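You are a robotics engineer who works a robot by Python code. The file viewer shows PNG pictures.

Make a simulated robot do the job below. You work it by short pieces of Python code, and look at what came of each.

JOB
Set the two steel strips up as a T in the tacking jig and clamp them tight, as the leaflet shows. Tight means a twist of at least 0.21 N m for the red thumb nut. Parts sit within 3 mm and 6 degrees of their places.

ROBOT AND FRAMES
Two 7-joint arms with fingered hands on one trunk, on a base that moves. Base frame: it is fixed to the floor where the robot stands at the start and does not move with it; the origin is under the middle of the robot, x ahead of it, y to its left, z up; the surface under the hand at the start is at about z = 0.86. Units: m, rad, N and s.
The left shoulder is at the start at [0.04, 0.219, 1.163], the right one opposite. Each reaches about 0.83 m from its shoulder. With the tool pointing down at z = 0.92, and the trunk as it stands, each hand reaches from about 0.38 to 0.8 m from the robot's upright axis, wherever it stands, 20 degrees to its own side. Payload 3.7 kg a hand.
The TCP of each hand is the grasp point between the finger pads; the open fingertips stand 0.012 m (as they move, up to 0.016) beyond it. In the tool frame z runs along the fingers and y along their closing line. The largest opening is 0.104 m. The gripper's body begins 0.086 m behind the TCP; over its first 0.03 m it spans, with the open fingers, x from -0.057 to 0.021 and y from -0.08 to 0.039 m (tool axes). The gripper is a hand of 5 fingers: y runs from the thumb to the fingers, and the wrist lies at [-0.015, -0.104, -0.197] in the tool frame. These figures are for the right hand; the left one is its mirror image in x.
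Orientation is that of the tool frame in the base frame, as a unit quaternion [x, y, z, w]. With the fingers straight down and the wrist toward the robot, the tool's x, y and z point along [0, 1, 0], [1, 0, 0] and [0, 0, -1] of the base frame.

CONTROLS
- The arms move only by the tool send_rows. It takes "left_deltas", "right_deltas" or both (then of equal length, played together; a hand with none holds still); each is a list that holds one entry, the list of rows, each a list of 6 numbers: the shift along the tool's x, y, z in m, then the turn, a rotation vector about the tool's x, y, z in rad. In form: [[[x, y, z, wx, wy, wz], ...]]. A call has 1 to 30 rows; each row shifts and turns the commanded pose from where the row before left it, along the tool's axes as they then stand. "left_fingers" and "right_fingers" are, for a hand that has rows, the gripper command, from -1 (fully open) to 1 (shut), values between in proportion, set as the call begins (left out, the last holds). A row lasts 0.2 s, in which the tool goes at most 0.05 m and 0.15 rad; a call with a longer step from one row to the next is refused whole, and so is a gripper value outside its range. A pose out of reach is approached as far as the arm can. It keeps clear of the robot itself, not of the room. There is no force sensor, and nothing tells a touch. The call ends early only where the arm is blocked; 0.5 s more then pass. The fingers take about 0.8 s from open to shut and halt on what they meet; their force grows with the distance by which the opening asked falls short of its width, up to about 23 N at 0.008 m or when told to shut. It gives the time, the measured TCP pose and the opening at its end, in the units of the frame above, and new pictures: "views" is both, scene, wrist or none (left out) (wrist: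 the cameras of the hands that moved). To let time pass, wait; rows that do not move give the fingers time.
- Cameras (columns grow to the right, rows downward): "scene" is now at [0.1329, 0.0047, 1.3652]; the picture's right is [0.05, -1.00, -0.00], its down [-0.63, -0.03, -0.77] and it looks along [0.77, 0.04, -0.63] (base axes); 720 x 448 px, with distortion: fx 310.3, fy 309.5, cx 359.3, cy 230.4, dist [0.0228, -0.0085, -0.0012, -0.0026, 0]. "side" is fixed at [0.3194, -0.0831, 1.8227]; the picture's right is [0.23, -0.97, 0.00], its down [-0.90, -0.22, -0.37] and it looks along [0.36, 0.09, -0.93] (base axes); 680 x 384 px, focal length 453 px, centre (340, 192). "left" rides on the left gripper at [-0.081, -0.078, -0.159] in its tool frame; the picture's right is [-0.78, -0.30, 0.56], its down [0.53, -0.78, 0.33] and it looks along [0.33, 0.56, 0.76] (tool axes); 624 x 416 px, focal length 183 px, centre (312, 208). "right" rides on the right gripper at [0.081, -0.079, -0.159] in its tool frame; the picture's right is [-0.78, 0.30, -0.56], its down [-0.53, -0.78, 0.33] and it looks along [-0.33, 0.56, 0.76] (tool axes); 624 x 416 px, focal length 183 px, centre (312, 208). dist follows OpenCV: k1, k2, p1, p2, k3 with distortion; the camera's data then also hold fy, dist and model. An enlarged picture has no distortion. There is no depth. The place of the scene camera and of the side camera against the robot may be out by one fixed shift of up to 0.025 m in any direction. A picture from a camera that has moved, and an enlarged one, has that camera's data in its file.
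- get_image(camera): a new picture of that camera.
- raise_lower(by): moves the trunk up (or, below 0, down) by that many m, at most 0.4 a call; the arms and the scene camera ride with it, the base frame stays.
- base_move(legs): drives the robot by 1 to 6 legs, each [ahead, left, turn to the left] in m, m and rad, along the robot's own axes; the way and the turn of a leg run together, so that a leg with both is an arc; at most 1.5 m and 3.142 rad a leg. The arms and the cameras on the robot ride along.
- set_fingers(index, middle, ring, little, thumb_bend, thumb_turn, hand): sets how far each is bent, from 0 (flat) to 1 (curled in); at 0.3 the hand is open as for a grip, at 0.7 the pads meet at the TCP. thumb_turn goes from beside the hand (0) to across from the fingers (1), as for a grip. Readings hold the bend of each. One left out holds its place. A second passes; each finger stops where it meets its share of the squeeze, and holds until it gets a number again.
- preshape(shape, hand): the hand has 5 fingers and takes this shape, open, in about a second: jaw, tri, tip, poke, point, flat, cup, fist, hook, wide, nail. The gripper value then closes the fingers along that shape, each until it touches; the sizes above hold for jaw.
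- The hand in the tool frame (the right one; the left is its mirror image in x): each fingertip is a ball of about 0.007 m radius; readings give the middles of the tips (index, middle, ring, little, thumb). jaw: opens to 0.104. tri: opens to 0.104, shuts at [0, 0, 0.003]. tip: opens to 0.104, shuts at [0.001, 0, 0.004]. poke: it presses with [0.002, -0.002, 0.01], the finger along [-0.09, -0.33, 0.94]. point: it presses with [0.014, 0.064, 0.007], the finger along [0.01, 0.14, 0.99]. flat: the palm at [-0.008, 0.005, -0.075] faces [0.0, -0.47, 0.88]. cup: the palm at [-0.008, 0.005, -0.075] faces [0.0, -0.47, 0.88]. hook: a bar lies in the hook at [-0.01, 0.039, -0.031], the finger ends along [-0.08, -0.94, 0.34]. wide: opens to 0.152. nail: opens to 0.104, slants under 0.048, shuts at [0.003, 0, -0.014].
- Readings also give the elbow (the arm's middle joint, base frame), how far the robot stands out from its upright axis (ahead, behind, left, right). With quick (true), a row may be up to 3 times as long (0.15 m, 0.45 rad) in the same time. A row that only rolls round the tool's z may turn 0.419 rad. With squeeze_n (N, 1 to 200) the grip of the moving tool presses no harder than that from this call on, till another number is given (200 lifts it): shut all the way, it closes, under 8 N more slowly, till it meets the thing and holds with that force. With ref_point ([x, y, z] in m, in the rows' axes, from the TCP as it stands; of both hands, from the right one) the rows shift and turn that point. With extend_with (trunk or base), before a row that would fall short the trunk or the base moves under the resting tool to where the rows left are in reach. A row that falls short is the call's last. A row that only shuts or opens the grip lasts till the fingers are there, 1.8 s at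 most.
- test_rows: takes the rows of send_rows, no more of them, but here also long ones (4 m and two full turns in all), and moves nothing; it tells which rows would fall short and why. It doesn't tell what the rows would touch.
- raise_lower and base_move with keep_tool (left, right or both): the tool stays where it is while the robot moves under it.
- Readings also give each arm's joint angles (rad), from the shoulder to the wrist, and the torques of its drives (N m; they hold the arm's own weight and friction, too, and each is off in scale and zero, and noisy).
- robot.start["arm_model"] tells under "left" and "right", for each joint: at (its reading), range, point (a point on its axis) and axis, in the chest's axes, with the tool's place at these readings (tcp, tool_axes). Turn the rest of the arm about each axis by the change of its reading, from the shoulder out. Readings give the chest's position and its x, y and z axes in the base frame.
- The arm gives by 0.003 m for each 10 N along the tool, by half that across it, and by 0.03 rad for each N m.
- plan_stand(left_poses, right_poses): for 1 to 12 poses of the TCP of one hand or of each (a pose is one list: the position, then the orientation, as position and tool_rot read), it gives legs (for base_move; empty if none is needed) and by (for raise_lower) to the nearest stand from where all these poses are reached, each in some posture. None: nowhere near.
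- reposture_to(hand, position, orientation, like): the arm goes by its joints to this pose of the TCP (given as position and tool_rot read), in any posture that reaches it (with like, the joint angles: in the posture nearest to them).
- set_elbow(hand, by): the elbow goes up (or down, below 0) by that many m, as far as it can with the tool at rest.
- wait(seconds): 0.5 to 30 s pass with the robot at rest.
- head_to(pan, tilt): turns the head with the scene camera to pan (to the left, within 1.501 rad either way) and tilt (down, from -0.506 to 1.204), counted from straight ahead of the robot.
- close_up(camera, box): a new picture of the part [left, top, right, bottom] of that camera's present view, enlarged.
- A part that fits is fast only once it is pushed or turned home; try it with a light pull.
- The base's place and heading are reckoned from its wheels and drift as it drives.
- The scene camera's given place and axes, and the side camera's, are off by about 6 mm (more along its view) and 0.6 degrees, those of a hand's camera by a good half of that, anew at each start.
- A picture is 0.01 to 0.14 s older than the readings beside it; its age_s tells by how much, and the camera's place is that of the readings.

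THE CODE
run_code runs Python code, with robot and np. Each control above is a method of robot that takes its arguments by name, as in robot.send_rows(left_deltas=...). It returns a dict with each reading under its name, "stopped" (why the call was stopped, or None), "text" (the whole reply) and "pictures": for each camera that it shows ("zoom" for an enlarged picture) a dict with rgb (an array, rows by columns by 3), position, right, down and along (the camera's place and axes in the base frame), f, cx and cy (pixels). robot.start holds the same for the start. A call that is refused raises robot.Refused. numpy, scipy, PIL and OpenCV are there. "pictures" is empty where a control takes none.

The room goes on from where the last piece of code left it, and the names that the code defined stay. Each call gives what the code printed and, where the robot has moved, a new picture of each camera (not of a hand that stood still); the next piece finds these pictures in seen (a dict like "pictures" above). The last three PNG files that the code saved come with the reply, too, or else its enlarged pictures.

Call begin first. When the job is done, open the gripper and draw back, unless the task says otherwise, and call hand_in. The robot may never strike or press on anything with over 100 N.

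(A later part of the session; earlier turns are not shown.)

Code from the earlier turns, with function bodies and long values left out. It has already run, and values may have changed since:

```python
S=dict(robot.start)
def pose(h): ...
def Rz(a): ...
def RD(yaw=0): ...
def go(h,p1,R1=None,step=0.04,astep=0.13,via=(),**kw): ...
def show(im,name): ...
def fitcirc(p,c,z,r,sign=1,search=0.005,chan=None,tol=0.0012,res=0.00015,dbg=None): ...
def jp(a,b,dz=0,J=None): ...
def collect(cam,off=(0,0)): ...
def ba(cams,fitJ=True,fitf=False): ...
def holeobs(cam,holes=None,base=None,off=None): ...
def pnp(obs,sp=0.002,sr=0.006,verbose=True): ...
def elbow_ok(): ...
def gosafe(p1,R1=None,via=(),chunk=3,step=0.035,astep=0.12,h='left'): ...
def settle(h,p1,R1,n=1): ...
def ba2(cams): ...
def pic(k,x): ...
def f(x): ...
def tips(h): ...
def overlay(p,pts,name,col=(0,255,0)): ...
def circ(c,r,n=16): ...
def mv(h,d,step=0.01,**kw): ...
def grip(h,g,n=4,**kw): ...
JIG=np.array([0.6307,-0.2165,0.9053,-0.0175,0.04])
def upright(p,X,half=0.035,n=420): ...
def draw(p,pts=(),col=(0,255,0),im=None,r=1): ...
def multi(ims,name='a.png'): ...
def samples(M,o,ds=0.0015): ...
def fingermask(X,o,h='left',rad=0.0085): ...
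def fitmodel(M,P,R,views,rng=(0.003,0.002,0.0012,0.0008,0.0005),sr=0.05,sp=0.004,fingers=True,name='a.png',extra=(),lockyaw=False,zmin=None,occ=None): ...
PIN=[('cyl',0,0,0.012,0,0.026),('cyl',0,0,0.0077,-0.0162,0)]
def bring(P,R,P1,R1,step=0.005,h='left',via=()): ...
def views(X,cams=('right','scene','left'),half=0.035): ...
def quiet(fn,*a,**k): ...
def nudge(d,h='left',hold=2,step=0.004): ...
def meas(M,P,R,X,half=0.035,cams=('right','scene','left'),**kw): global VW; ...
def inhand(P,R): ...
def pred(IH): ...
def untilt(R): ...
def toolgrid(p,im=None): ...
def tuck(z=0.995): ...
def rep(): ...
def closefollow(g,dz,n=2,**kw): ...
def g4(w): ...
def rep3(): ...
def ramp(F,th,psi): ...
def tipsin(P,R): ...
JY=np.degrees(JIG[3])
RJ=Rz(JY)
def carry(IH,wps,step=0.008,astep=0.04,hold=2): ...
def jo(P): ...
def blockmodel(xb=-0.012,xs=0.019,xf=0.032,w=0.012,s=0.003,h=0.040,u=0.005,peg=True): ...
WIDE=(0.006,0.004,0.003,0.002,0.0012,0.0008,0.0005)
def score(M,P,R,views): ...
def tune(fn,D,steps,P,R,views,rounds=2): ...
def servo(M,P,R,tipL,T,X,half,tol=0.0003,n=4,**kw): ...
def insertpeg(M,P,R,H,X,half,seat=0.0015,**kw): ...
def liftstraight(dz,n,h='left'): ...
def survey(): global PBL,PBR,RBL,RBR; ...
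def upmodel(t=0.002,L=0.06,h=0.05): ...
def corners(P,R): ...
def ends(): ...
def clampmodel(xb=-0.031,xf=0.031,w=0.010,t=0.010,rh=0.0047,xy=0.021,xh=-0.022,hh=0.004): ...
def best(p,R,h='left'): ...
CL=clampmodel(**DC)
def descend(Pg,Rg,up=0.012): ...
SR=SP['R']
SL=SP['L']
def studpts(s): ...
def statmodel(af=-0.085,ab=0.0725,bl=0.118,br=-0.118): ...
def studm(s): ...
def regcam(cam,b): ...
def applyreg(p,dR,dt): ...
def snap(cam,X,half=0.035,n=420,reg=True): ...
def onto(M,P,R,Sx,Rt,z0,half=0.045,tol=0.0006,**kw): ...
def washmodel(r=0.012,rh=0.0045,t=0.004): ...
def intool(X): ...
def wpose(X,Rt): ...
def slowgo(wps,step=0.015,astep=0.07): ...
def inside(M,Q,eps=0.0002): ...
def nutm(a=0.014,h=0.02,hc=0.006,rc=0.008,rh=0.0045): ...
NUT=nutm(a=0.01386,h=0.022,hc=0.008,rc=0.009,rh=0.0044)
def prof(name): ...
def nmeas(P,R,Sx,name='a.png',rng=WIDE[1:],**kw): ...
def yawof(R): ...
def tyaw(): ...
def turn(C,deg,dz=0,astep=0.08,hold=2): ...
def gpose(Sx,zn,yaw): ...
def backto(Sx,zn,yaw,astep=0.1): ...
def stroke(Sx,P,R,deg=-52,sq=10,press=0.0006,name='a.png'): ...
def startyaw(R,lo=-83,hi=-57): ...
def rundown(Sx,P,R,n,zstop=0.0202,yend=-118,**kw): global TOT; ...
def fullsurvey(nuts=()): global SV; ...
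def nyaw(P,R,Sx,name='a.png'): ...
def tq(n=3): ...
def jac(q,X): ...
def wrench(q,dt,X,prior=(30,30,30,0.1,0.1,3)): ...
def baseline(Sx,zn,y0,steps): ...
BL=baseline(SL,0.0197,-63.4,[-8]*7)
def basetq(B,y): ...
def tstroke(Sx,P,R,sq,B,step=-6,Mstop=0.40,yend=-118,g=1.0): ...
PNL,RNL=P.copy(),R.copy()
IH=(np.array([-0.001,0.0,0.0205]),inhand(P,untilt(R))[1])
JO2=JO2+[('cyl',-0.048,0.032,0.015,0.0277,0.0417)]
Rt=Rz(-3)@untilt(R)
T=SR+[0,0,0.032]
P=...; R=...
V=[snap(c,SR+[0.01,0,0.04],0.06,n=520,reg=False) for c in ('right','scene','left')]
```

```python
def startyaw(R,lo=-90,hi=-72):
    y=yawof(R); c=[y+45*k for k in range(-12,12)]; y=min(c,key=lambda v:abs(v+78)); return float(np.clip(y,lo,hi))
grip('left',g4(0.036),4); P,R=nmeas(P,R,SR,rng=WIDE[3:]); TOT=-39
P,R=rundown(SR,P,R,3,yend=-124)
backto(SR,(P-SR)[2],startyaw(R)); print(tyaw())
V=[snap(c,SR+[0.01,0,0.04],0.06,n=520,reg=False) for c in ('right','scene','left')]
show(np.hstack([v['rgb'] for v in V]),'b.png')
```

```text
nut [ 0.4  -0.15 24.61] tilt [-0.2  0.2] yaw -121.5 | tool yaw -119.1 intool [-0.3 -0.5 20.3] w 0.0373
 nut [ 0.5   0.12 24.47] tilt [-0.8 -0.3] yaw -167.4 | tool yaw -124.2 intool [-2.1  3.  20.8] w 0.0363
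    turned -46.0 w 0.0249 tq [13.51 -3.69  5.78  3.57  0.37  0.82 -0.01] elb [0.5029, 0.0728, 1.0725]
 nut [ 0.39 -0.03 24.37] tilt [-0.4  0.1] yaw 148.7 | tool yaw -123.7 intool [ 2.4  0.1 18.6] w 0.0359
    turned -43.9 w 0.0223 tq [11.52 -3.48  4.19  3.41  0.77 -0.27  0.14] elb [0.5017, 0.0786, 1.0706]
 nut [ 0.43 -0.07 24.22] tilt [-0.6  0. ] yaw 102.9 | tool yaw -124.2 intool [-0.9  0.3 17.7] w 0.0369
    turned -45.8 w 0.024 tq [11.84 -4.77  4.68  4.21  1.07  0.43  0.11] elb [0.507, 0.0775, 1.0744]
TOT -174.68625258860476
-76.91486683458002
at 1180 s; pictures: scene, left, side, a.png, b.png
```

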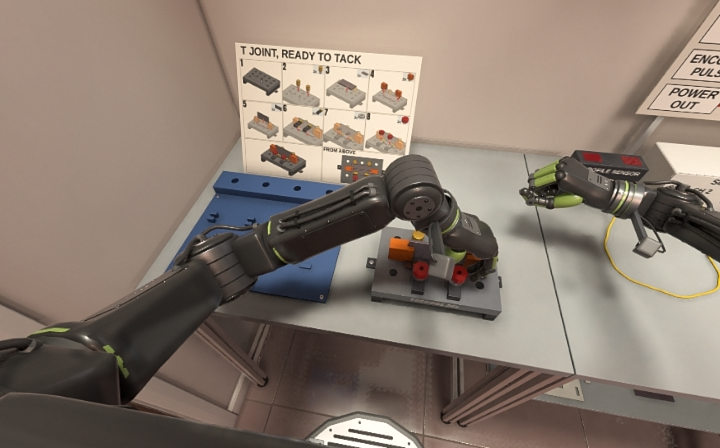

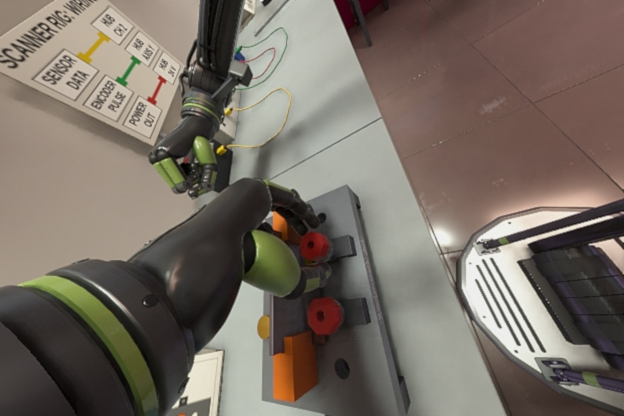

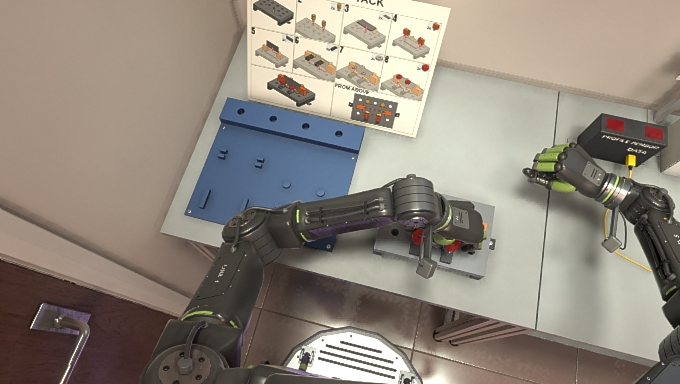

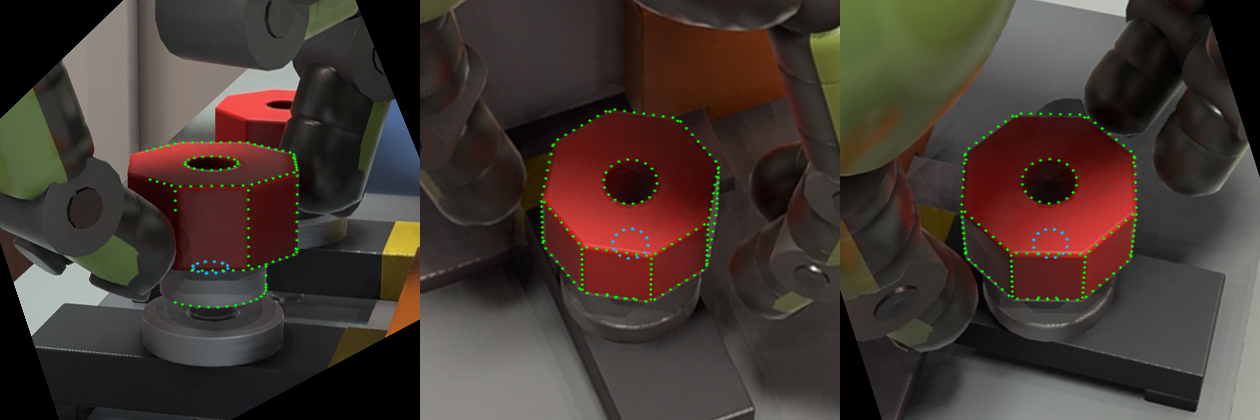

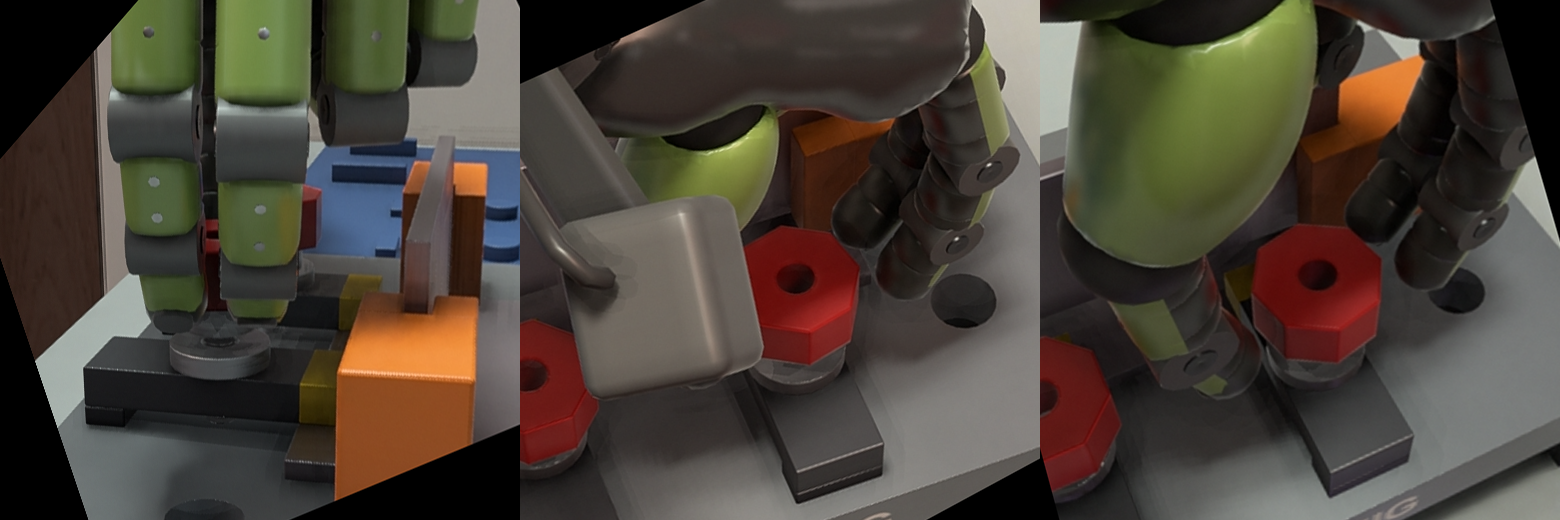

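```python
P,R=rundown(SR,P,R,14,yend=-124)
```

```text
nut [ 0.37 -0.16 24.06] tilt [-0.2  0.2] yaw 57.4 | tool yaw -124.4 intool [-0.4 -0.5 18. ] w 0.0357
    turned -45.5 w 0.0226 tq [11.45 -4.97  4.34  3.68  1.22  0.07  0.12] elb [0.5058, 0.0772, 1.075]
 nut [ 0.46 -0.04 23.91] tilt [-0.6 -0.1] yaw 9.7 | tool yaw -124.3 intool [-2.4  1.1 19.1] w 0.0371
    turned -47.6 w 0.0226 tq [11.87 -3.91  4.77  3.    0.47  0.64 -0.07] elb [0.511, 0.0811, 1.0788]
 nut [ 0.31  0.02 23.77] tilt [-0.4 -0. ] yaw -34.2 | tool yaw -124.1 intool [-3.2 -0.6 19.9] w 0.0377
    turned -43.9 w 0.0251 tq [12.06 -5.44  4.74  4.05  0.97  0.46  0.03] elb [0.4934, 0.0613, 1.056]
 nut [ 0.26  0.06 23.53] tilt [-0.2  0. ] yaw -75.2 | tool yaw -123.6 intool [-2.2  0.5 18.3] w 0.0362
    turned -41.1 w 0.0248 tq [11.66 -4.38  4.7   4.21  0.75  0.74  0.02] elb [0.4926, 0.0662, 1.0566]
 nut [ 0.47  0.01 23.44] tilt [-0.6  0. ] yaw -118.7 | tool yaw -123.7 intool [ 0.   1.6 19.3] w 0.0366
    turned -43.5 w 0.024 tq [11.64 -4.53  4.12  3.48  0.66  0.34  0.  ] elb [0.4946, 0.0666, 1.0563]
 nut [ 0.32  0.09 23.2 ] tilt [-0.3 -0.1] yaw -165.5 | tool yaw -123.6 intool [-0.6  0.3 19.7] w 0.0371
    turned -46.8 w 0.0233 tq [11.04 -5.07  3.91  3.97  1.11  0.13  0.11] elb [0.4989, 0.0669, 1.0593]
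 nut [ 0.42  0.02 23.11] tilt [-0.5 -0.1] yaw 149.2 | tool yaw -123.8 intool [-3.8  1.4 18.1] w 0.0368
    turned -45.3 w 0.0237 tq [12.69 -4.35  4.74  2.99  0.18  0.91 -0.13] elb [0.4988, 0.0679, 1.0592]
 nut [ 0.1   0.07 23.02] tilt [ 0.1 -0. ] yaw 101.6 | tool yaw -124.0 intool [-3.3  0.8 19.4] w 0.0365
    turned -47.6 w 0.0229 tq [13.27 -6.12  5.48  3.6   0.56  1.66 -0.17] elb [0.5032, 0.0672, 1.0635]
 nut [ 0.16  0.03 22.83] tilt [0. 0.] yaw 58.2 | tool yaw -124.1 intool [-2.5  2.2 20.1] w 0.0356
    turned -43.4 w 0.0242 tq [13.5  -4.03  5.77  3.56  0.32  0.75 -0.05] elb [0.4977, 0.0717, 1.0669]
 nut [ 0.21  0.15 22.68] tilt [-0.  -0.1] yaw 18.3 | tool yaw -124.1 intool [-0.1  0.2 17.1] w 0.0375
    turned -39.9 w 0.0241 tq [11.   -4.18  4.49  4.09  0.76  0.7   0.06] elb [0.4976, 0.0734, 1.0629]
 nut [ 0.22 -0.07 22.53] tilt [0.  0.2] yaw -34.0 | tool yaw -124.1 intool [-2.1  1.2 19.4] w 0.0361
    turned -52.3 w 0.0246 tq [12.24 -4.59  5.03  3.66  0.73  0.61  0.03] elb [0.5032, 0.0726, 1.0669]
 nut [ 0.08  0.01 22.41] tilt [0.2 0.2] yaw -75.4 | tool yaw -124.0 intool [-4.3  1.3 18.6] w 0.0362
    turned -41.4 w 0.0219 tq [12.4  -4.48  4.73  2.98  0.23  0.88 -0.11] elb [0.5013, 0.0687, 1.0673]
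 nut [ 0.09 -0.03 22.18] tilt [0.2 0.1] yaw -120.7 | tool yaw -123.8 intool [-2.9  1.3 19.9] w 0.0355
    turned -45.3 w 0.0252 tq [12.97 -4.34  5.87  4.49  1.    0.75  0.07] elb [0.5023, 0.0727, 1.0694]
 nut [ 0.16 -0.09 22.09] tilt [0.2 0.3] yaw -165.6 | tool yaw -124.6 intool [-0.7  0.4 19. ] w 0.0379
    turned -44.9 w 0.0239 tq [13.44 -4.77  6.03  3.51  0.47  1.17 -0.17] elb [0.5026, 0.0715, 1.0671]
TOT -803.1036314517428
at 1316 s; pictures: scene, left, side, a.png
```

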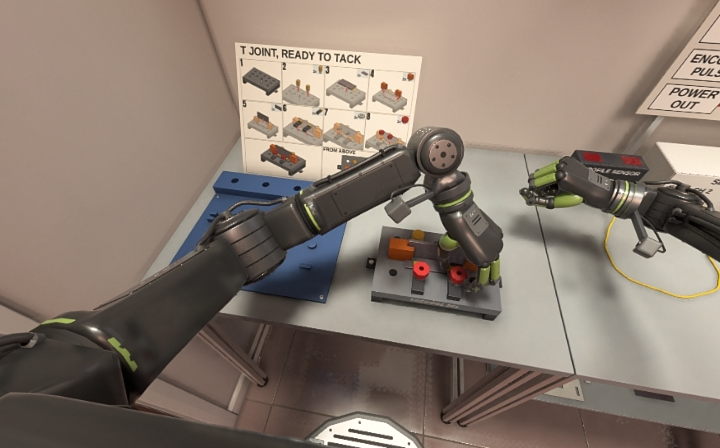

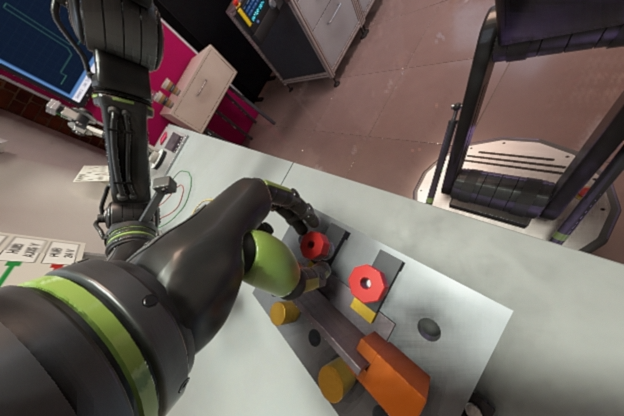

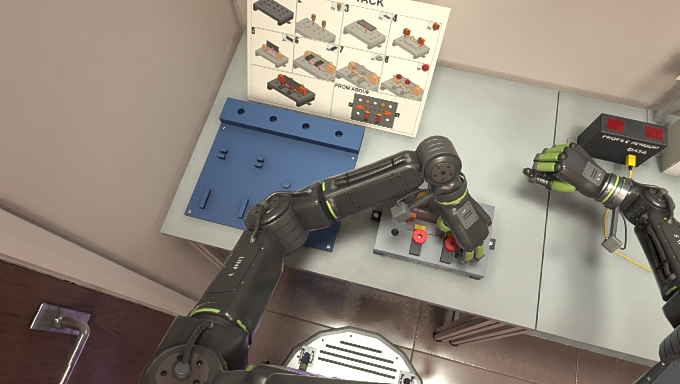

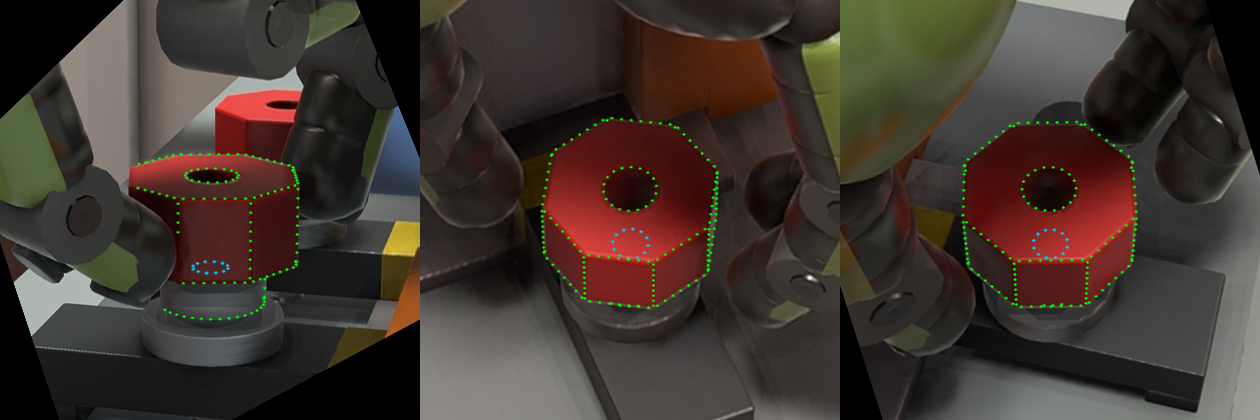

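```python
P,R=rundown(SR,P,R,14,zstop=0.0202,yend=-124)
```

```text
nut [ 0.15  0.02 21.86] tilt [0.1 0. ] yaw 147.1 | tool yaw -123.9 intool [-3.8 -0.  19.5] w 0.0349
    turned -47.3 w 0.0242 tq [12.76 -5.73  5.6   3.99  0.96  1.27 -0.06] elb [0.5029, 0.0715, 1.0693]
 nut [ 0.11 -0.07 21.75] tilt [0.3 0.2] yaw 103.8 | tool yaw -123.7 intool [-1.8 -0.3 20.1] w 0.0355
    turned -43.3 w 0.0241 tq [13.4  -4.1   6.27  4.13  0.71  0.6   0.06] elb [0.5072, 0.0759, 1.0741]
 nut [ 0.23 -0.12 21.53] tilt [0.  0.2] yaw 57.3 | tool yaw -123.7 intool [-0.   1.7 18.3] w 0.0355
    turned -46.5 w 0.0229 tq [12.17 -4.05  4.65  3.64  1.22 -0.45  0.13] elb [0.5041, 0.0773, 1.0693]
 nut [ 0.25 -0.14 21.44] tilt [0.1 0.3] yaw 13.4 | tool yaw -124.1 intool [-0.6  0.  19.8] w 0.0371
    turned -43.9 w 0.0251 tq [12.26 -4.54  5.28  3.91  0.85  0.85  0.01] elb [0.5088, 0.0788, 1.0771]
 nut [ 0.19 -0.13 21.26] tilt [0.1 0.3] yaw -32.8 | tool yaw -123.7 intool [-1.2  1.1 18.2] w 0.037
    turned -46.2 w 0.023 tq [11.37 -4.26  3.82  3.05  0.36  0.4  -0.03] elb [0.4953, 0.0648, 1.0554]
 nut [ 0.24 -0.04 21.09] tilt [-0.1  0.1] yaw -79.0 | tool yaw -123.8 intool [-2.5  2.6 17.4] w 0.0362
    turned -46.2 w 0.0254 tq [11.84 -3.77  4.92  4.27  0.8   0.12  0.12] elb [0.4962, 0.0656, 1.0564]
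 nut [ 0.15 -0.03 21.02] tilt [0.2 0.2] yaw -118.9 | tool yaw -123.7 intool [-0.1  1.3 18.8] w 0.0362
    turned -39.8 w 0.0242 tq [13.05 -5.35  4.91  3.88  0.65  0.95 -0.09] elb [0.493, 0.0656, 1.0576]
 nut [ 0.12 -0.11 20.79] tilt [0.4 0.3] yaw -168.3 | tool yaw -124.1 intool [-1.3  0.6 18.3] w 0.0369
    turned -49.4 w 0.0224 tq [11.45 -4.14  3.9   3.22  0.56 -0.03  0.09] elb [0.4966, 0.0683, 1.0572]
 nut [ 0.08 -0.04 20.68] tilt [0.4 0.2] yaw 148.4 | tool yaw -123.8 intool [-0.2  1.2 19.3] w 0.0363
    turned -43.3 w 0.024 tq [12.28 -3.78  5.38  4.2   0.68  0.48  0.03] elb [0.498, 0.0704, 1.0606]
 nut [ 0.2  -0.14 20.47] tilt [0.2 0.3] yaw 104.1 | tool yaw -124.0 intool [-2.   1.1 18.3] w 0.0381
    turned -44.3 w 0.0222 tq [11.55 -3.95  4.05  3.22  0.51  0.13 -0.03] elb [0.4982, 0.0675, 1.0606]
 nut [ 0.08 -0.02 20.35] tilt [0.4 0.3] yaw 57.8 | tool yaw -124.1 intool [-0.6  0.2 19.4] w 0.0356
    turned -46.4 w 0.0247 tq [11.67 -4.63  4.26  3.63  0.71  0.49  0.01] elb [0.4996, 0.0669, 1.0614]
 nut [ 0.12 -0.03 20.17] tilt [0.2 0.2] yaw 13.9 | tool yaw -123.7 intool [-2.3 -0.4 18.8] w 0.036
    turned -43.9 w 0.0224 tq [12.77 -5.44  5.28  4.04  0.85  0.99 -0.02] elb [0.4988, 0.0685, 1.065]
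TOT -1343.645517639553
at 1437 s; pictures: scene, side, a.png
```

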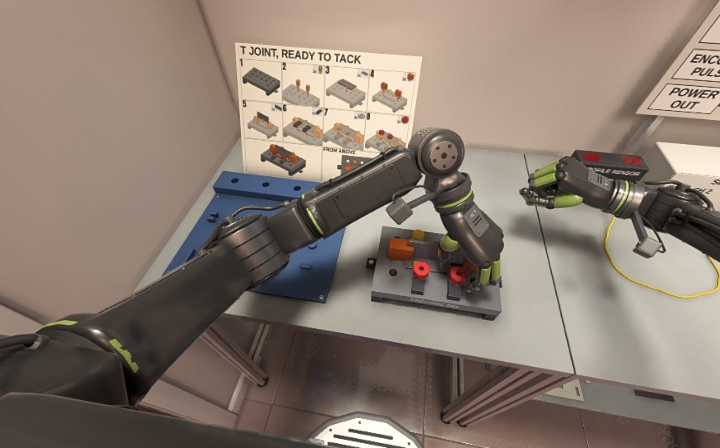

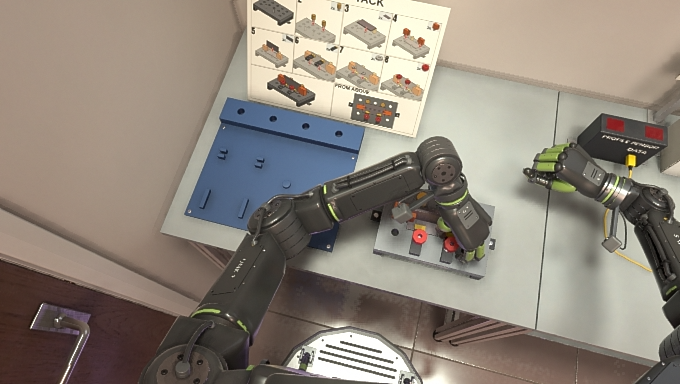

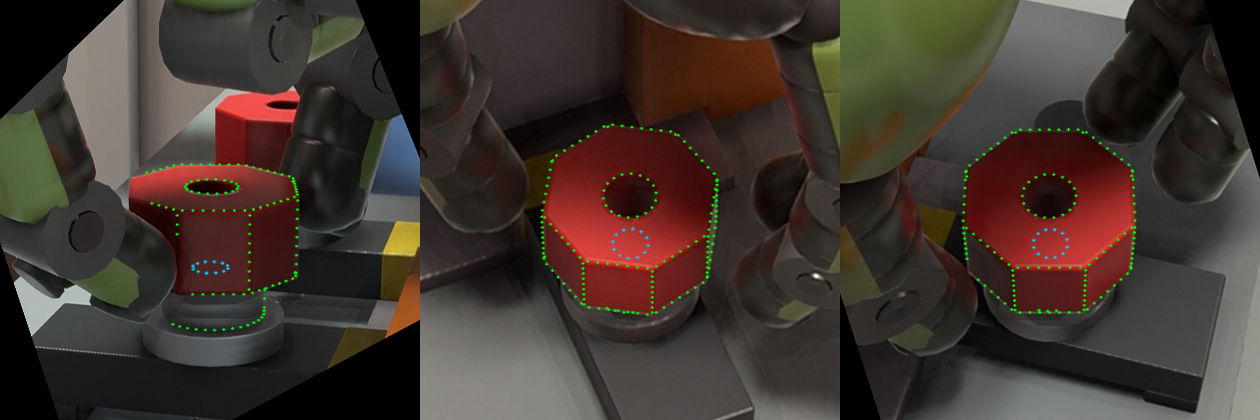

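```python
BR=baseline(SR,0.0199,-76,[-8]*6)
P=SR+[0.0002,-0.0001,0.0199]
for k in range(2):
    backto(SR,0.0199,startyaw(R)); R,d,dbg=nyaw(P,R,SR); print('start',round(d,1),tyaw(),yawof(R))
    R,L2=tstroke(SR,P,R,16,BR,step=-8,Mstop=0.30,yend=-125)
    if -L2[-1][2][5]>0.15: turn(SR+[0.0002,-0.0002,0.03],6,astep=0.05)
    grip('left',g4(0.036),5); P,R=nmeas(P,R,SR,rng=WIDE[3:])
    if -L2[-1][2][5]>0.30: break
```

```text
-83.9 [ 0.833  0.127 -0.991  1.733  0.99  -1.389 -0.241] [10.93 -3.76  5.24  4.26  0.26  0.7   0.08]
-91.9 [ 0.864  0.115 -0.991  1.667  1.098 -1.4   -0.403] [11.32 -3.16  5.32  4.2   0.41  0.65  0.07]
-100.2 [ 0.894  0.099 -0.991  1.599  1.196 -1.422 -0.569] [11.69 -3.78  5.37  4.09  0.5   0.59  0.08]
-108.1 [ 0.922  0.077 -0.991  1.529  1.283 -1.464 -0.721] [11.89 -3.34  5.48  3.98  0.64  0.49  0.04]
-116.2 [ 0.948  0.047 -1.     1.454  1.349 -1.508 -0.873] [12.26 -3.92  5.2   3.86  0.72  0.42  0.05]
-124.2 [ 0.979  0.014 -1.007  1.37   1.41  -1.566 -1.018] [12.6  -3.62  5.34  3.84  0.78  0.33  0.06]
start -1.6 -76.21950260549197 12.289100824738671
tool -84.2 nut 7.7 (sum -4.6) [(114, -4.5), (113, -4.6)] w 0.0232 F [-0.7  2.6 -0.2] M [-0.05   0.024 -0.067] res 1.0
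tool -91.9 nut -0.5 (sum -12.8) [(107, -8.2), (108, -8.3)] w 0.0232 F [0.  2.6 2.2] M [-0.04   0.001 -0.007] res 0.9
tool -99.9 nut -8.1 (sum -20.3) [(109, -7.8), (104, -7.3)] w 0.0232 F [ 0.5 -0.3  2.4] M [ 0.04  -0.004 -0.015] res 0.9
tool -108.2 nut -15.2 (sum -27.5) [(112, -6.5), (111, -7.8)] w 0.0227 F [ 3.  -1.1  1.1] M [ 0.051  0.017 -0.07 ] res 1.0
tool -116.1 nut -25.8 (sum -38.1) [(109, -9.6), (116, -11.5)] w 0.0221 F [ 3.  -2.3  2.4] M [ 0.024 -0.008 -0.038] res 0.5
tool -123.7 nut -33.5 (sum -45.8) [(119, -7.7), (115, -10.1)] w 0.0222 F [ 0.8 -1.3  0.4] M [-0.039 -0.013  0.03 ] res 0.8
 nut [ 0.15 -0.06 20.02] tilt [0.2 0.1] yaw -35.3 | tool yaw -124.0 intool [-1.9  0.9 20.2] w 0.0363
start -0.4 -80.2441508337172 -35.65105640857118
tool -88.4 nut -40.4 (sum -4.8) [(112, -5.1), (106, -4.5)] w 0.0238 F [-1.3 -1.4  2.9] M [ 0.024  0.063 -0.132] res 1.5
tool -96.4 nut -47.3 (sum -11.6) [(110, -6.6), (108, -7.1)] w 0.0236 F [-0.1 -2.1  2.7] M [-0.044 -0.005 -0.042] res 0.9
tool -104.5 nut -55.1 (sum -19.5) [(109, -7.6), (111, -8.2)] w 0.0236 F [-0.1 -1.2  1.9] M [ 0.015 -0.008 -0.056] res 0.4
tool -112.3 nut -62.1 (sum -26.4) [(109, -6.3), (114, -7.5)] w 0.0236 F [ 0.2 -2.2  2. ] M [-0.012 -0.007 -0.037] res 0.3
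tool -120.4 nut -71.0 (sum -35.4) [(123, -9.2), (118, -8.6)] w 0.0238 F [ 0.2 -1.8  2.4] M [ 0.007  0.005 -0.117] res 0.3
 nut [ 0.13  0.05 19.94] tilt [ 0.1 -0. ] yaw -70.5 | tool yaw -120.5 intool [-3.3  1.5 19.6] w 0.0368
at 1486 s; pictures: scene, left, side, a.png
```

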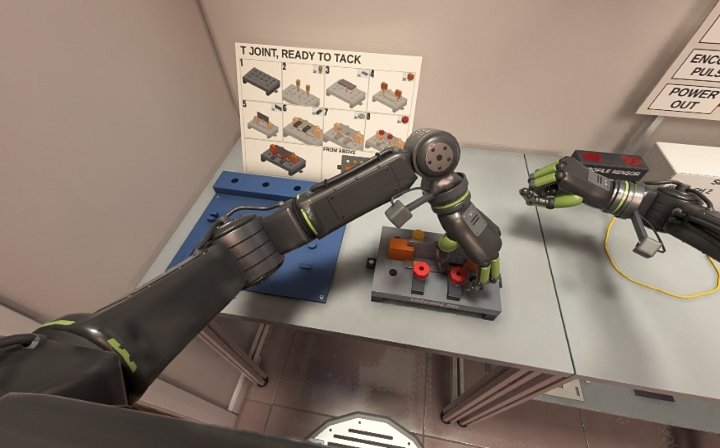

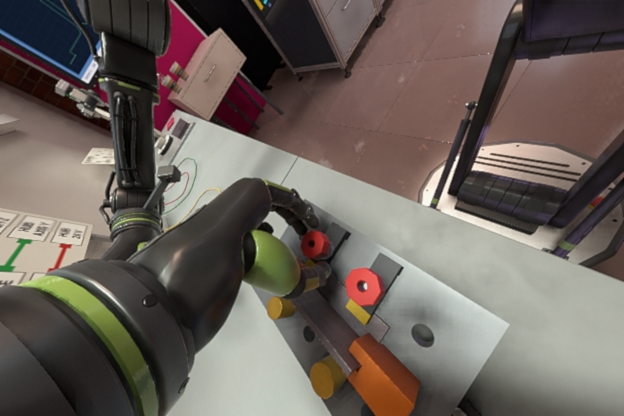

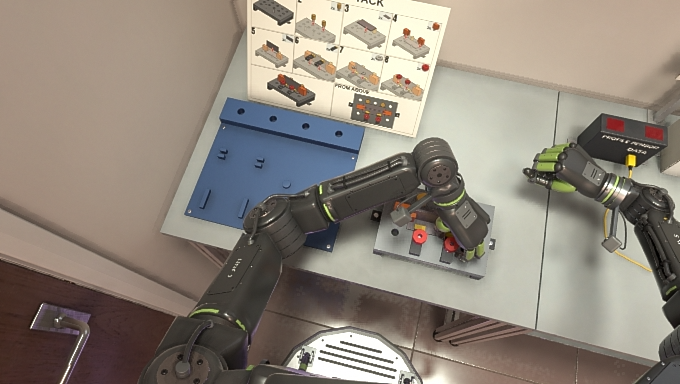

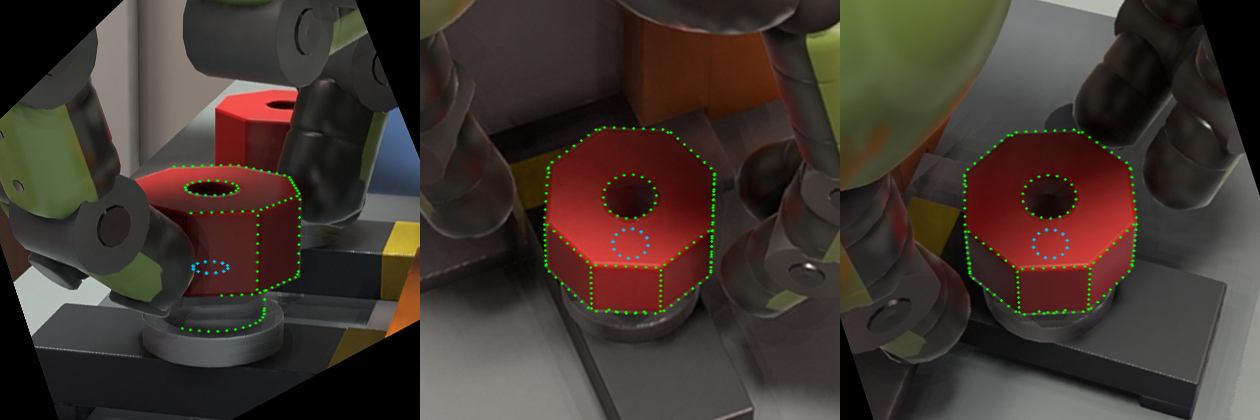

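```python
def clampyaw(Sx):
    vs=[snap(c,Sx+[0,0,0.012],0.045,520) for c in ('right','scene','left')]
    OCC=JO2+[('cyl',-0.048,-0.032,0.015,0.0277,0.0417)]
    Pm,Rm=quiet(fitmodel,CL,Sx+[0,0,0.0047],RJ,vs,occ=OCC,name='b.png',rng=WIDE[1:]); print('  clamp',jo(Pm),'yaw vs jig %.1f'%(yawof(Rm)-JY))
for k in range(3):
    backto(SR,0.0198,startyaw(R)); R,d,dbg=nyaw(P,R,SR); print('start',round(d,1),tyaw(),yawof(R))
    R,L2=tstroke(SR,P,R,23,BR,step=-6,Mstop=0.40,yend=-125)
    if -L2[-1][2][5]>0.15: turn(SR+[0.0002,-0.0002,0.03],7,astep=0.05)
    grip('left',g4(0.037),5); P,R=nmeas(P,R,SR,rng=WIDE[3:]); clampyaw(SR)
    if -L2[-1][2][5]>0.36: break
```

```text
start -0.5 -72.05501763330544 -70.95874215266645
tool -77.6 nut -70.3 (sum 0.6) [(109, 0.8), (106, 0.5)] w 0.0205 F [-0.7 -0.9  3. ] M [-0.003  0.052 -0.117] res 0.9
tool -83.5 nut -74.6 (sum -3.6) [(113, -3.8), (110, -4.7)] w 0.0208 F [ 0.3 -1.6  2.8] M [-0.041  0.05  -0.149] res 0.6
tool -89.8 nut -80.4 (sum -9.5) [(114, -5.6), (105, -6.1)] w 0.0208 F [ 1.8 -3.4  3.9] M [ 0.003  0.032 -0.179] res 0.7
tool -95.8 nut -86.4 (sum -15.5) [(110, -5.7), (108, -6.3)] w 0.0208 F [ 0.8 -3.   4.5] M [ 0.03   0.043 -0.178] res 1.2
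tool -101.7 nut -92.5 (sum -21.5) [(110, -6.2), (112, -5.9)] w 0.0203 F [ 1.6 -4.7  2.8] M [ 0.039  0.039 -0.229] res 1.3
tool -107.4 nut -96.8 (sum -25.8) [(107, -3.6), (110, -5.1)] w 0.0203 F [-0.2 -4.8  2.6] M [ 0.045  0.024 -0.254] res 1.0
tool -113.3 nut -102.9 (sum -32.0) [(101, -6.3), (115, -6.0)] w 0.0203 F [-0.3 -4.5  2.5] M [ 0.057  0.006 -0.202] res 1.1
tool -119.5 nut -106.4 (sum -35.4) [(106, -2.7), (119, -4.1)] w 0.0203 F [ 1.  -5.1  2.8] M [ 0.032  0.002 -0.213] res 0.8
tool -125.4 nut -111.6 (sum -40.7) [(104, -5.0), (107, -5.5)] w 0.021 F [ 2.1 -7.2  2.3] M [ 0.045  0.009 -0.24 ] res 1.1
 nut [ 0.23 -0.06 19.87] tilt [0.1 0.2] yaw -111.0 | tool yaw -119.1 intool [-0.5  0.1 21.2] w 0.038
  clamp [-47.68 -31.51   4.72] yaw vs jig -0.6
start -0.8 -71.8103184379902 -111.79162223595263
tool -77.8 nut -111.1 (sum 0.7) [(118, 1.1), (102, 0.4)] w 0.0211 F [3.3 0.  2.2] M [ 0.016  0.029 -0.049] res 0.7
tool -83.3 nut -112.0 (sum -0.2) [(117, -0.8), (101, -1.0)] w 0.0203 F [ 0.7 -0.4  0.5] M [-0.01   0.012 -0.218] res 0.3
tool -89.5 nut -117.7 (sum -5.9) [(117, -5.3), (113, -6.0)] w 0.0204 F [ 3.4 -3.3 -0.7] M [-0.016  0.064 -0.346] res 1.1
tool -95.4 nut -124.0 (sum -12.2) [(113, -6.1), (111, -6.6)] w 0.0204 F [ 3.7 -3.3 -0.7] M [ 0.024  0.052 -0.385] res 1.3
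tool -101.3 nut -131.6 (sum -19.8) [(121, -7.3), (108, -7.8)] w 0.0195 F [ 3.9 -3.4  1.3] M [ 0.03   0.028 -0.34 ] res 0.9
tool -107.0 nut -136.4 (sum -24.7) [(102, -4.9), (101, -4.9)] w 0.0195 F [ 1.3 -0.8  1.8] M [-0.003  0.008 -0.369] res 0.3
tool -113.2 nut -140.9 (sum -29.1) [(110, -3.9), (109, -5.0)] w 0.0195 F [ 1.9 -3.8 -0.2] M [ 0.038  0.005 -0.386] res 0.8
tool -119.2 nut -147.9 (sum -36.1) [(105, -7.0), (102, -7.0)] w 0.0194 F [ 1.8 -4.3  0. ] M [ 0.054 -0.026 -0.358] res 0.9
tool -124.9 nut -152.4 (sum -40.6) [(100, -4.5), (102, -4.5)] w 0.0199 F [ 1.7 -4.6 -0.3] M [ 0.043 -0.004 -0.437] res 1.1
 nut [ 0.1  -0.   19.79] tilt [0.2 0.3] yaw -151.0 | tool yaw -118.9 intool [-1.6  0.7 19. ] w 0.0379
  clamp [-47.71 -31.51   4.67] yaw vs jig -0.8
at 1535 s; pictures: scene, side, a.png, b.png
```

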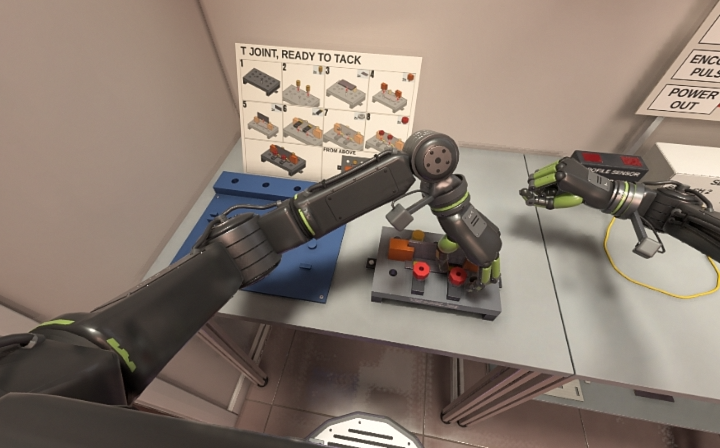

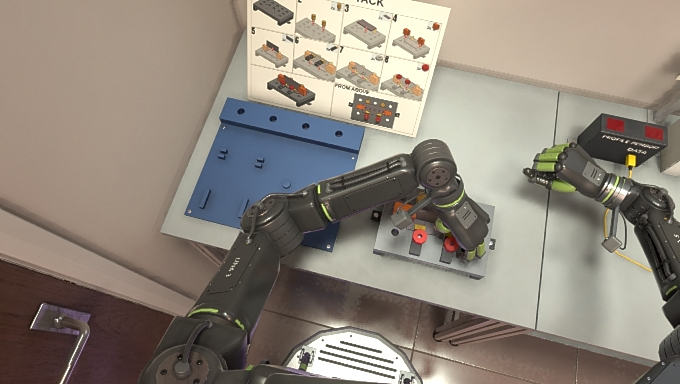

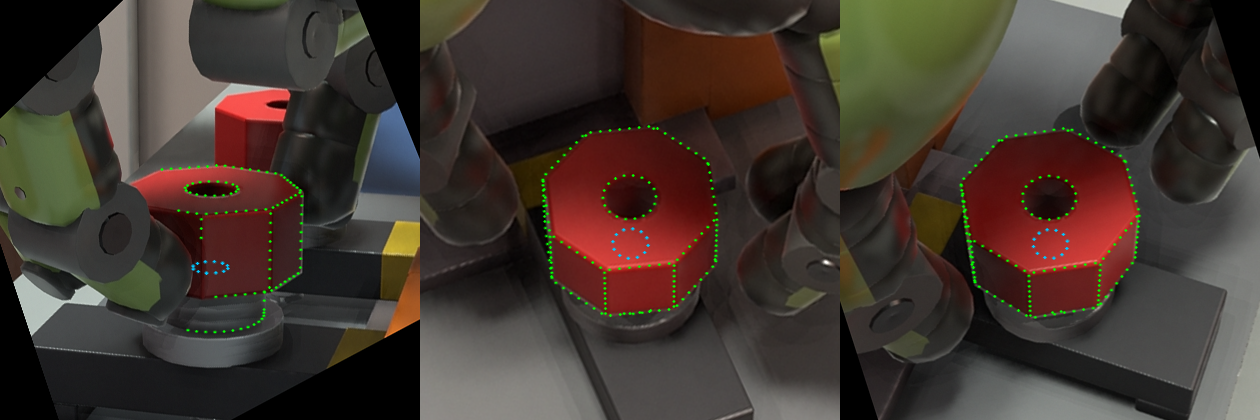

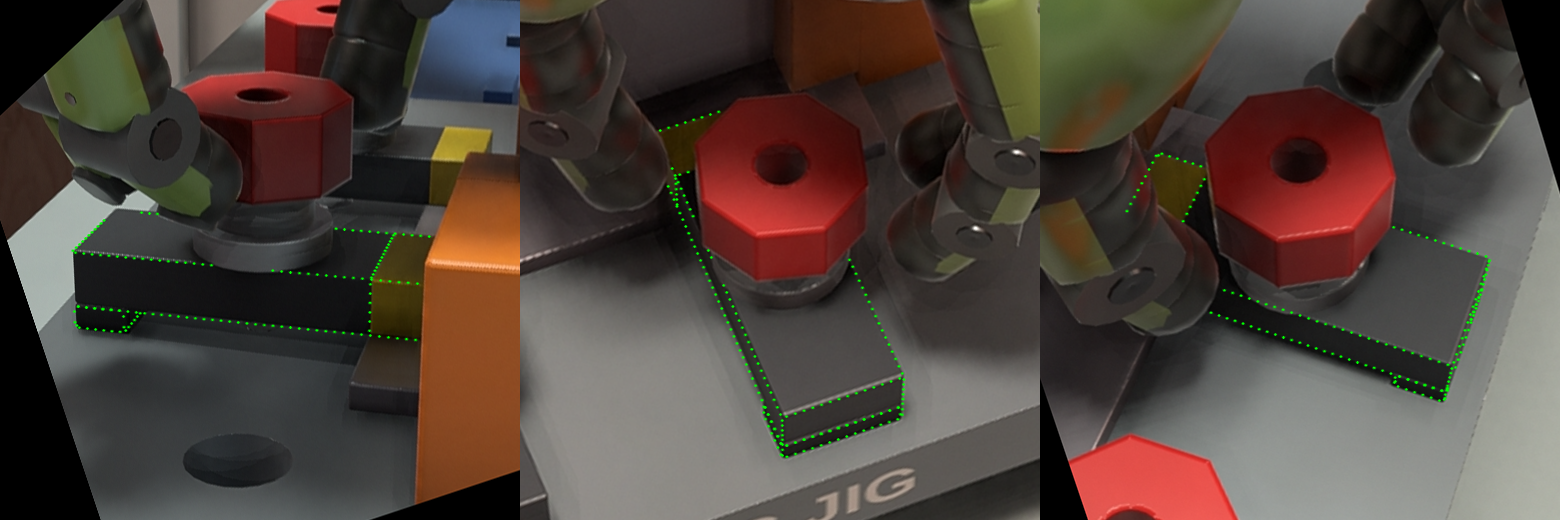

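```python
PNR,RNR=P.copy(),R.copy()
turn(SR+[0.0002,-0.0002,0.03],25,astep=0.08); nudge([0,0,0.03],step=0.008,hold=0)
Pg,Rg=gpose(SL,0.0197,-64)
go('left',Pg+[0,0,0.035],Rg,step=0.02,astep=0.1); tuck(1.0); nudge([0,0,0]); descend(Pg,Rg,0.022); print(S['left_elbow'])
JO2=[s for s in JO2 if not (s[0]=='cyl' and s[3]==0.015)]
P,R=nmeas(PNL,RNL,SL,rng=WIDE[3:]); 
R,L3=tstroke(SL,P,R,23,BL,step=-5,Mstop=0.29,yend=-88)
turn(SL+[0.0002,-0.0002,0.03],8,astep=0.05); grip('left',g4(0.037),5); P,R=nmeas(P,R,SL,rng=WIDE[3:])
```

```text
tcp [ 0.5833 -0.1805  0.9456] w 0.0379 idx [ 0.5868 -0.2071  0.9416] mid [ 0.6026 -0.1994  0.9417] thb [ 0.5717 -0.1569  0.9425] tq [10.  -2.8  4.4  4.3]
[0.4323, 0.145, 0.9962]
 nut [ 0.26  0.15 19.6 ] tilt [ 0.1 -0.3] yaw -179.5 | tool yaw -64.2 intool [-1.2  2.8 20.7] w 0.0379
tool -68.4 nut 179.5 (sum -1.0) [(102, -1.3), (108, -0.8)] w 0.0222 F [-2.9  0.4  1.6] M [-0.019 -0.023 -0.16 ] res 1.2
tool -73.6 nut 178.9 (sum -1.7) [(100, -1.1), (103, -0.2)] w 0.0221 F [-3.  -0.7 -0.7] M [ 0.02 -0.05 -0.25] res 0.8
tool -78.4 nut 179.3 (sum -1.3) [(104, -0.0), (114, 0.9)] w 0.0219 F [-4.6 -1.9 -0.5] M [ 0.019 -0.026 -0.3  ] res 0.9
 nut [ 0.14 -0.09 19.66] tilt [0.3 0.3] yaw 179.7 | tool yaw -71.2 intool [-2.2  2.  20.4] w 0.0364
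at 1556 s; pictures: scene, left, side, a.png
```

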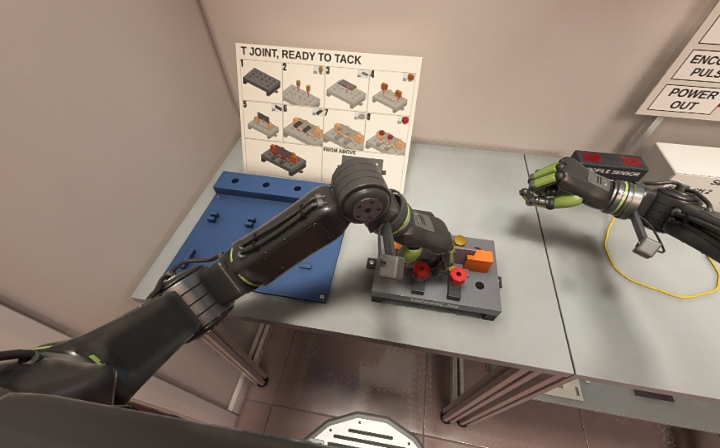

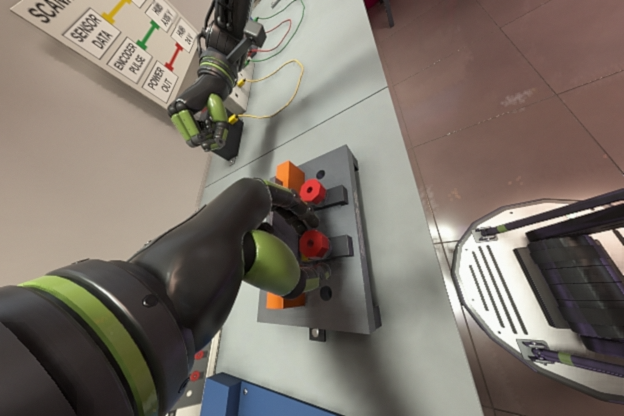

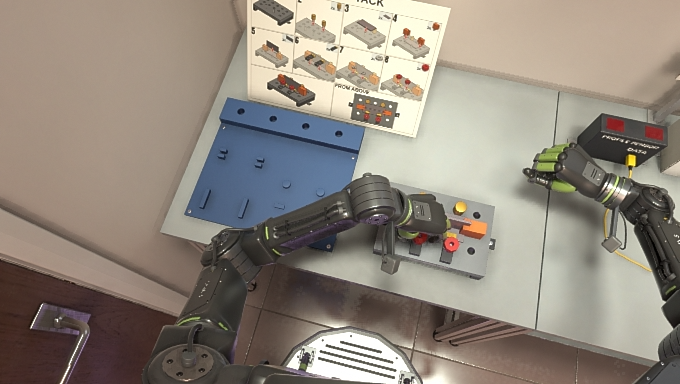

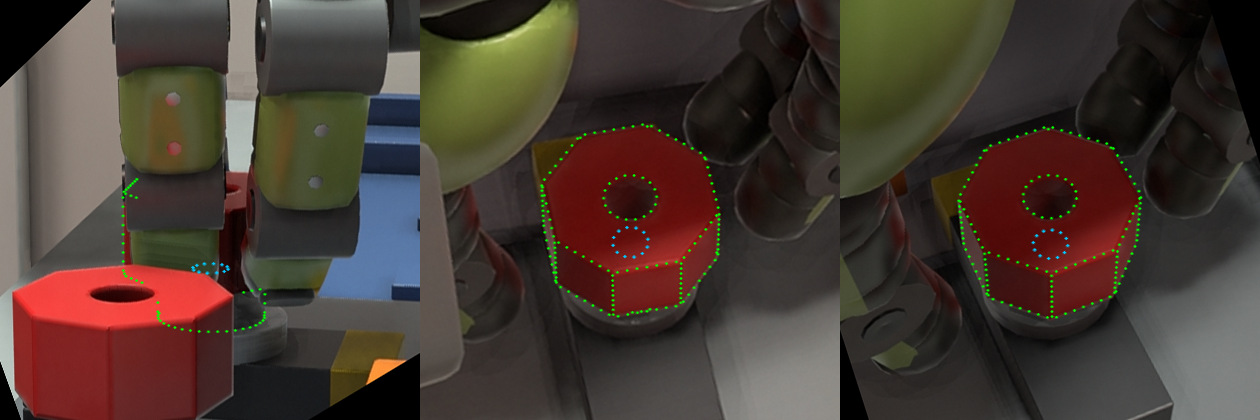

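```python
nudge([0,0,0.03],step=0.008,hold=0); go('left',pose('left')[0]+[-0.02,0,0.05],step=0.025)
tuck(1.0); ok=gosafe([0.58,-0.04,1.04],RD(-50)); print(ok,S['left_elbow']); tuck(0.97)
OUT=fullsurvey(nuts=(1,-1))
for nm,Sx,Rn in (('nutL',SL,RNL),('nutR',SR,RNR)):
    Pm,Rm=quiet(fitmodel,NUT,Sx+[0,0,0.0197],Rn,SV,fingers=False,name=None,occ=JO2); print(nm,jo(Pm),np.degrees(Rm[:2,2]).round(1),round(yawof(Rm),1))
for b in (0.04,-0.04):
    Pm,Rm=quiet(fitmodel,PIN,jp(0.04,b),RJ,SV,fingers=False,name=None,occ=JO2,zmin=JIG[2]-0.0005,lockyaw=True); print('pin',jo(Pm),np.degrees(Rm[:2,2]).round(1))
for k,v in enumerate(SV[:3]): show(v['rgb'][150:1000],'abc'[k]+'.png')
```

```text
True [0.4292, 0.2415, 1.0421]
flat       [ 0.34 -0.69  0.6 ] rot vs place [ 0.2 -0.2  0.2]
upright    [ 0.32 -0.52  4.77] rot vs place [ 0.  -0.6 -0.1]
blockL     [-0.22 80.45  0.03] rot vs place [-0.4  0.3  0.1]
blockR     [  0.7  -80.99   0.04] rot vs place [-0.9 -0.8 -0.1]
clampL     [-47.54  32.65   5.04] rot vs place [-0.3 -0.4  0.3]
clampR     [-47.77 -31.54   4.86] rot vs place [-0.5 -0.7 -0.7]
washL      [-47.3   32.44  14.52] rot vs place [ 2.8 -0.6 -0. ]
washR      [-47.76 -31.72  14.95] rot vs place [ 1.4 -2.6 -0. ]
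nutL [-47.76  32.08  19.35] [-0.1 -0.2] 178.9
nutR [-47.9  -31.94  19.48] [0.  0.1] -152.2
pin [39.85 40.32 -0.6 ] [ 1.6 -0.3]
pin [ 39.84 -40.16  -0.31] [ 1.1 -0.4]
at 1562 s; pictures: scene, left, side, a.png, b.png, c.png
```

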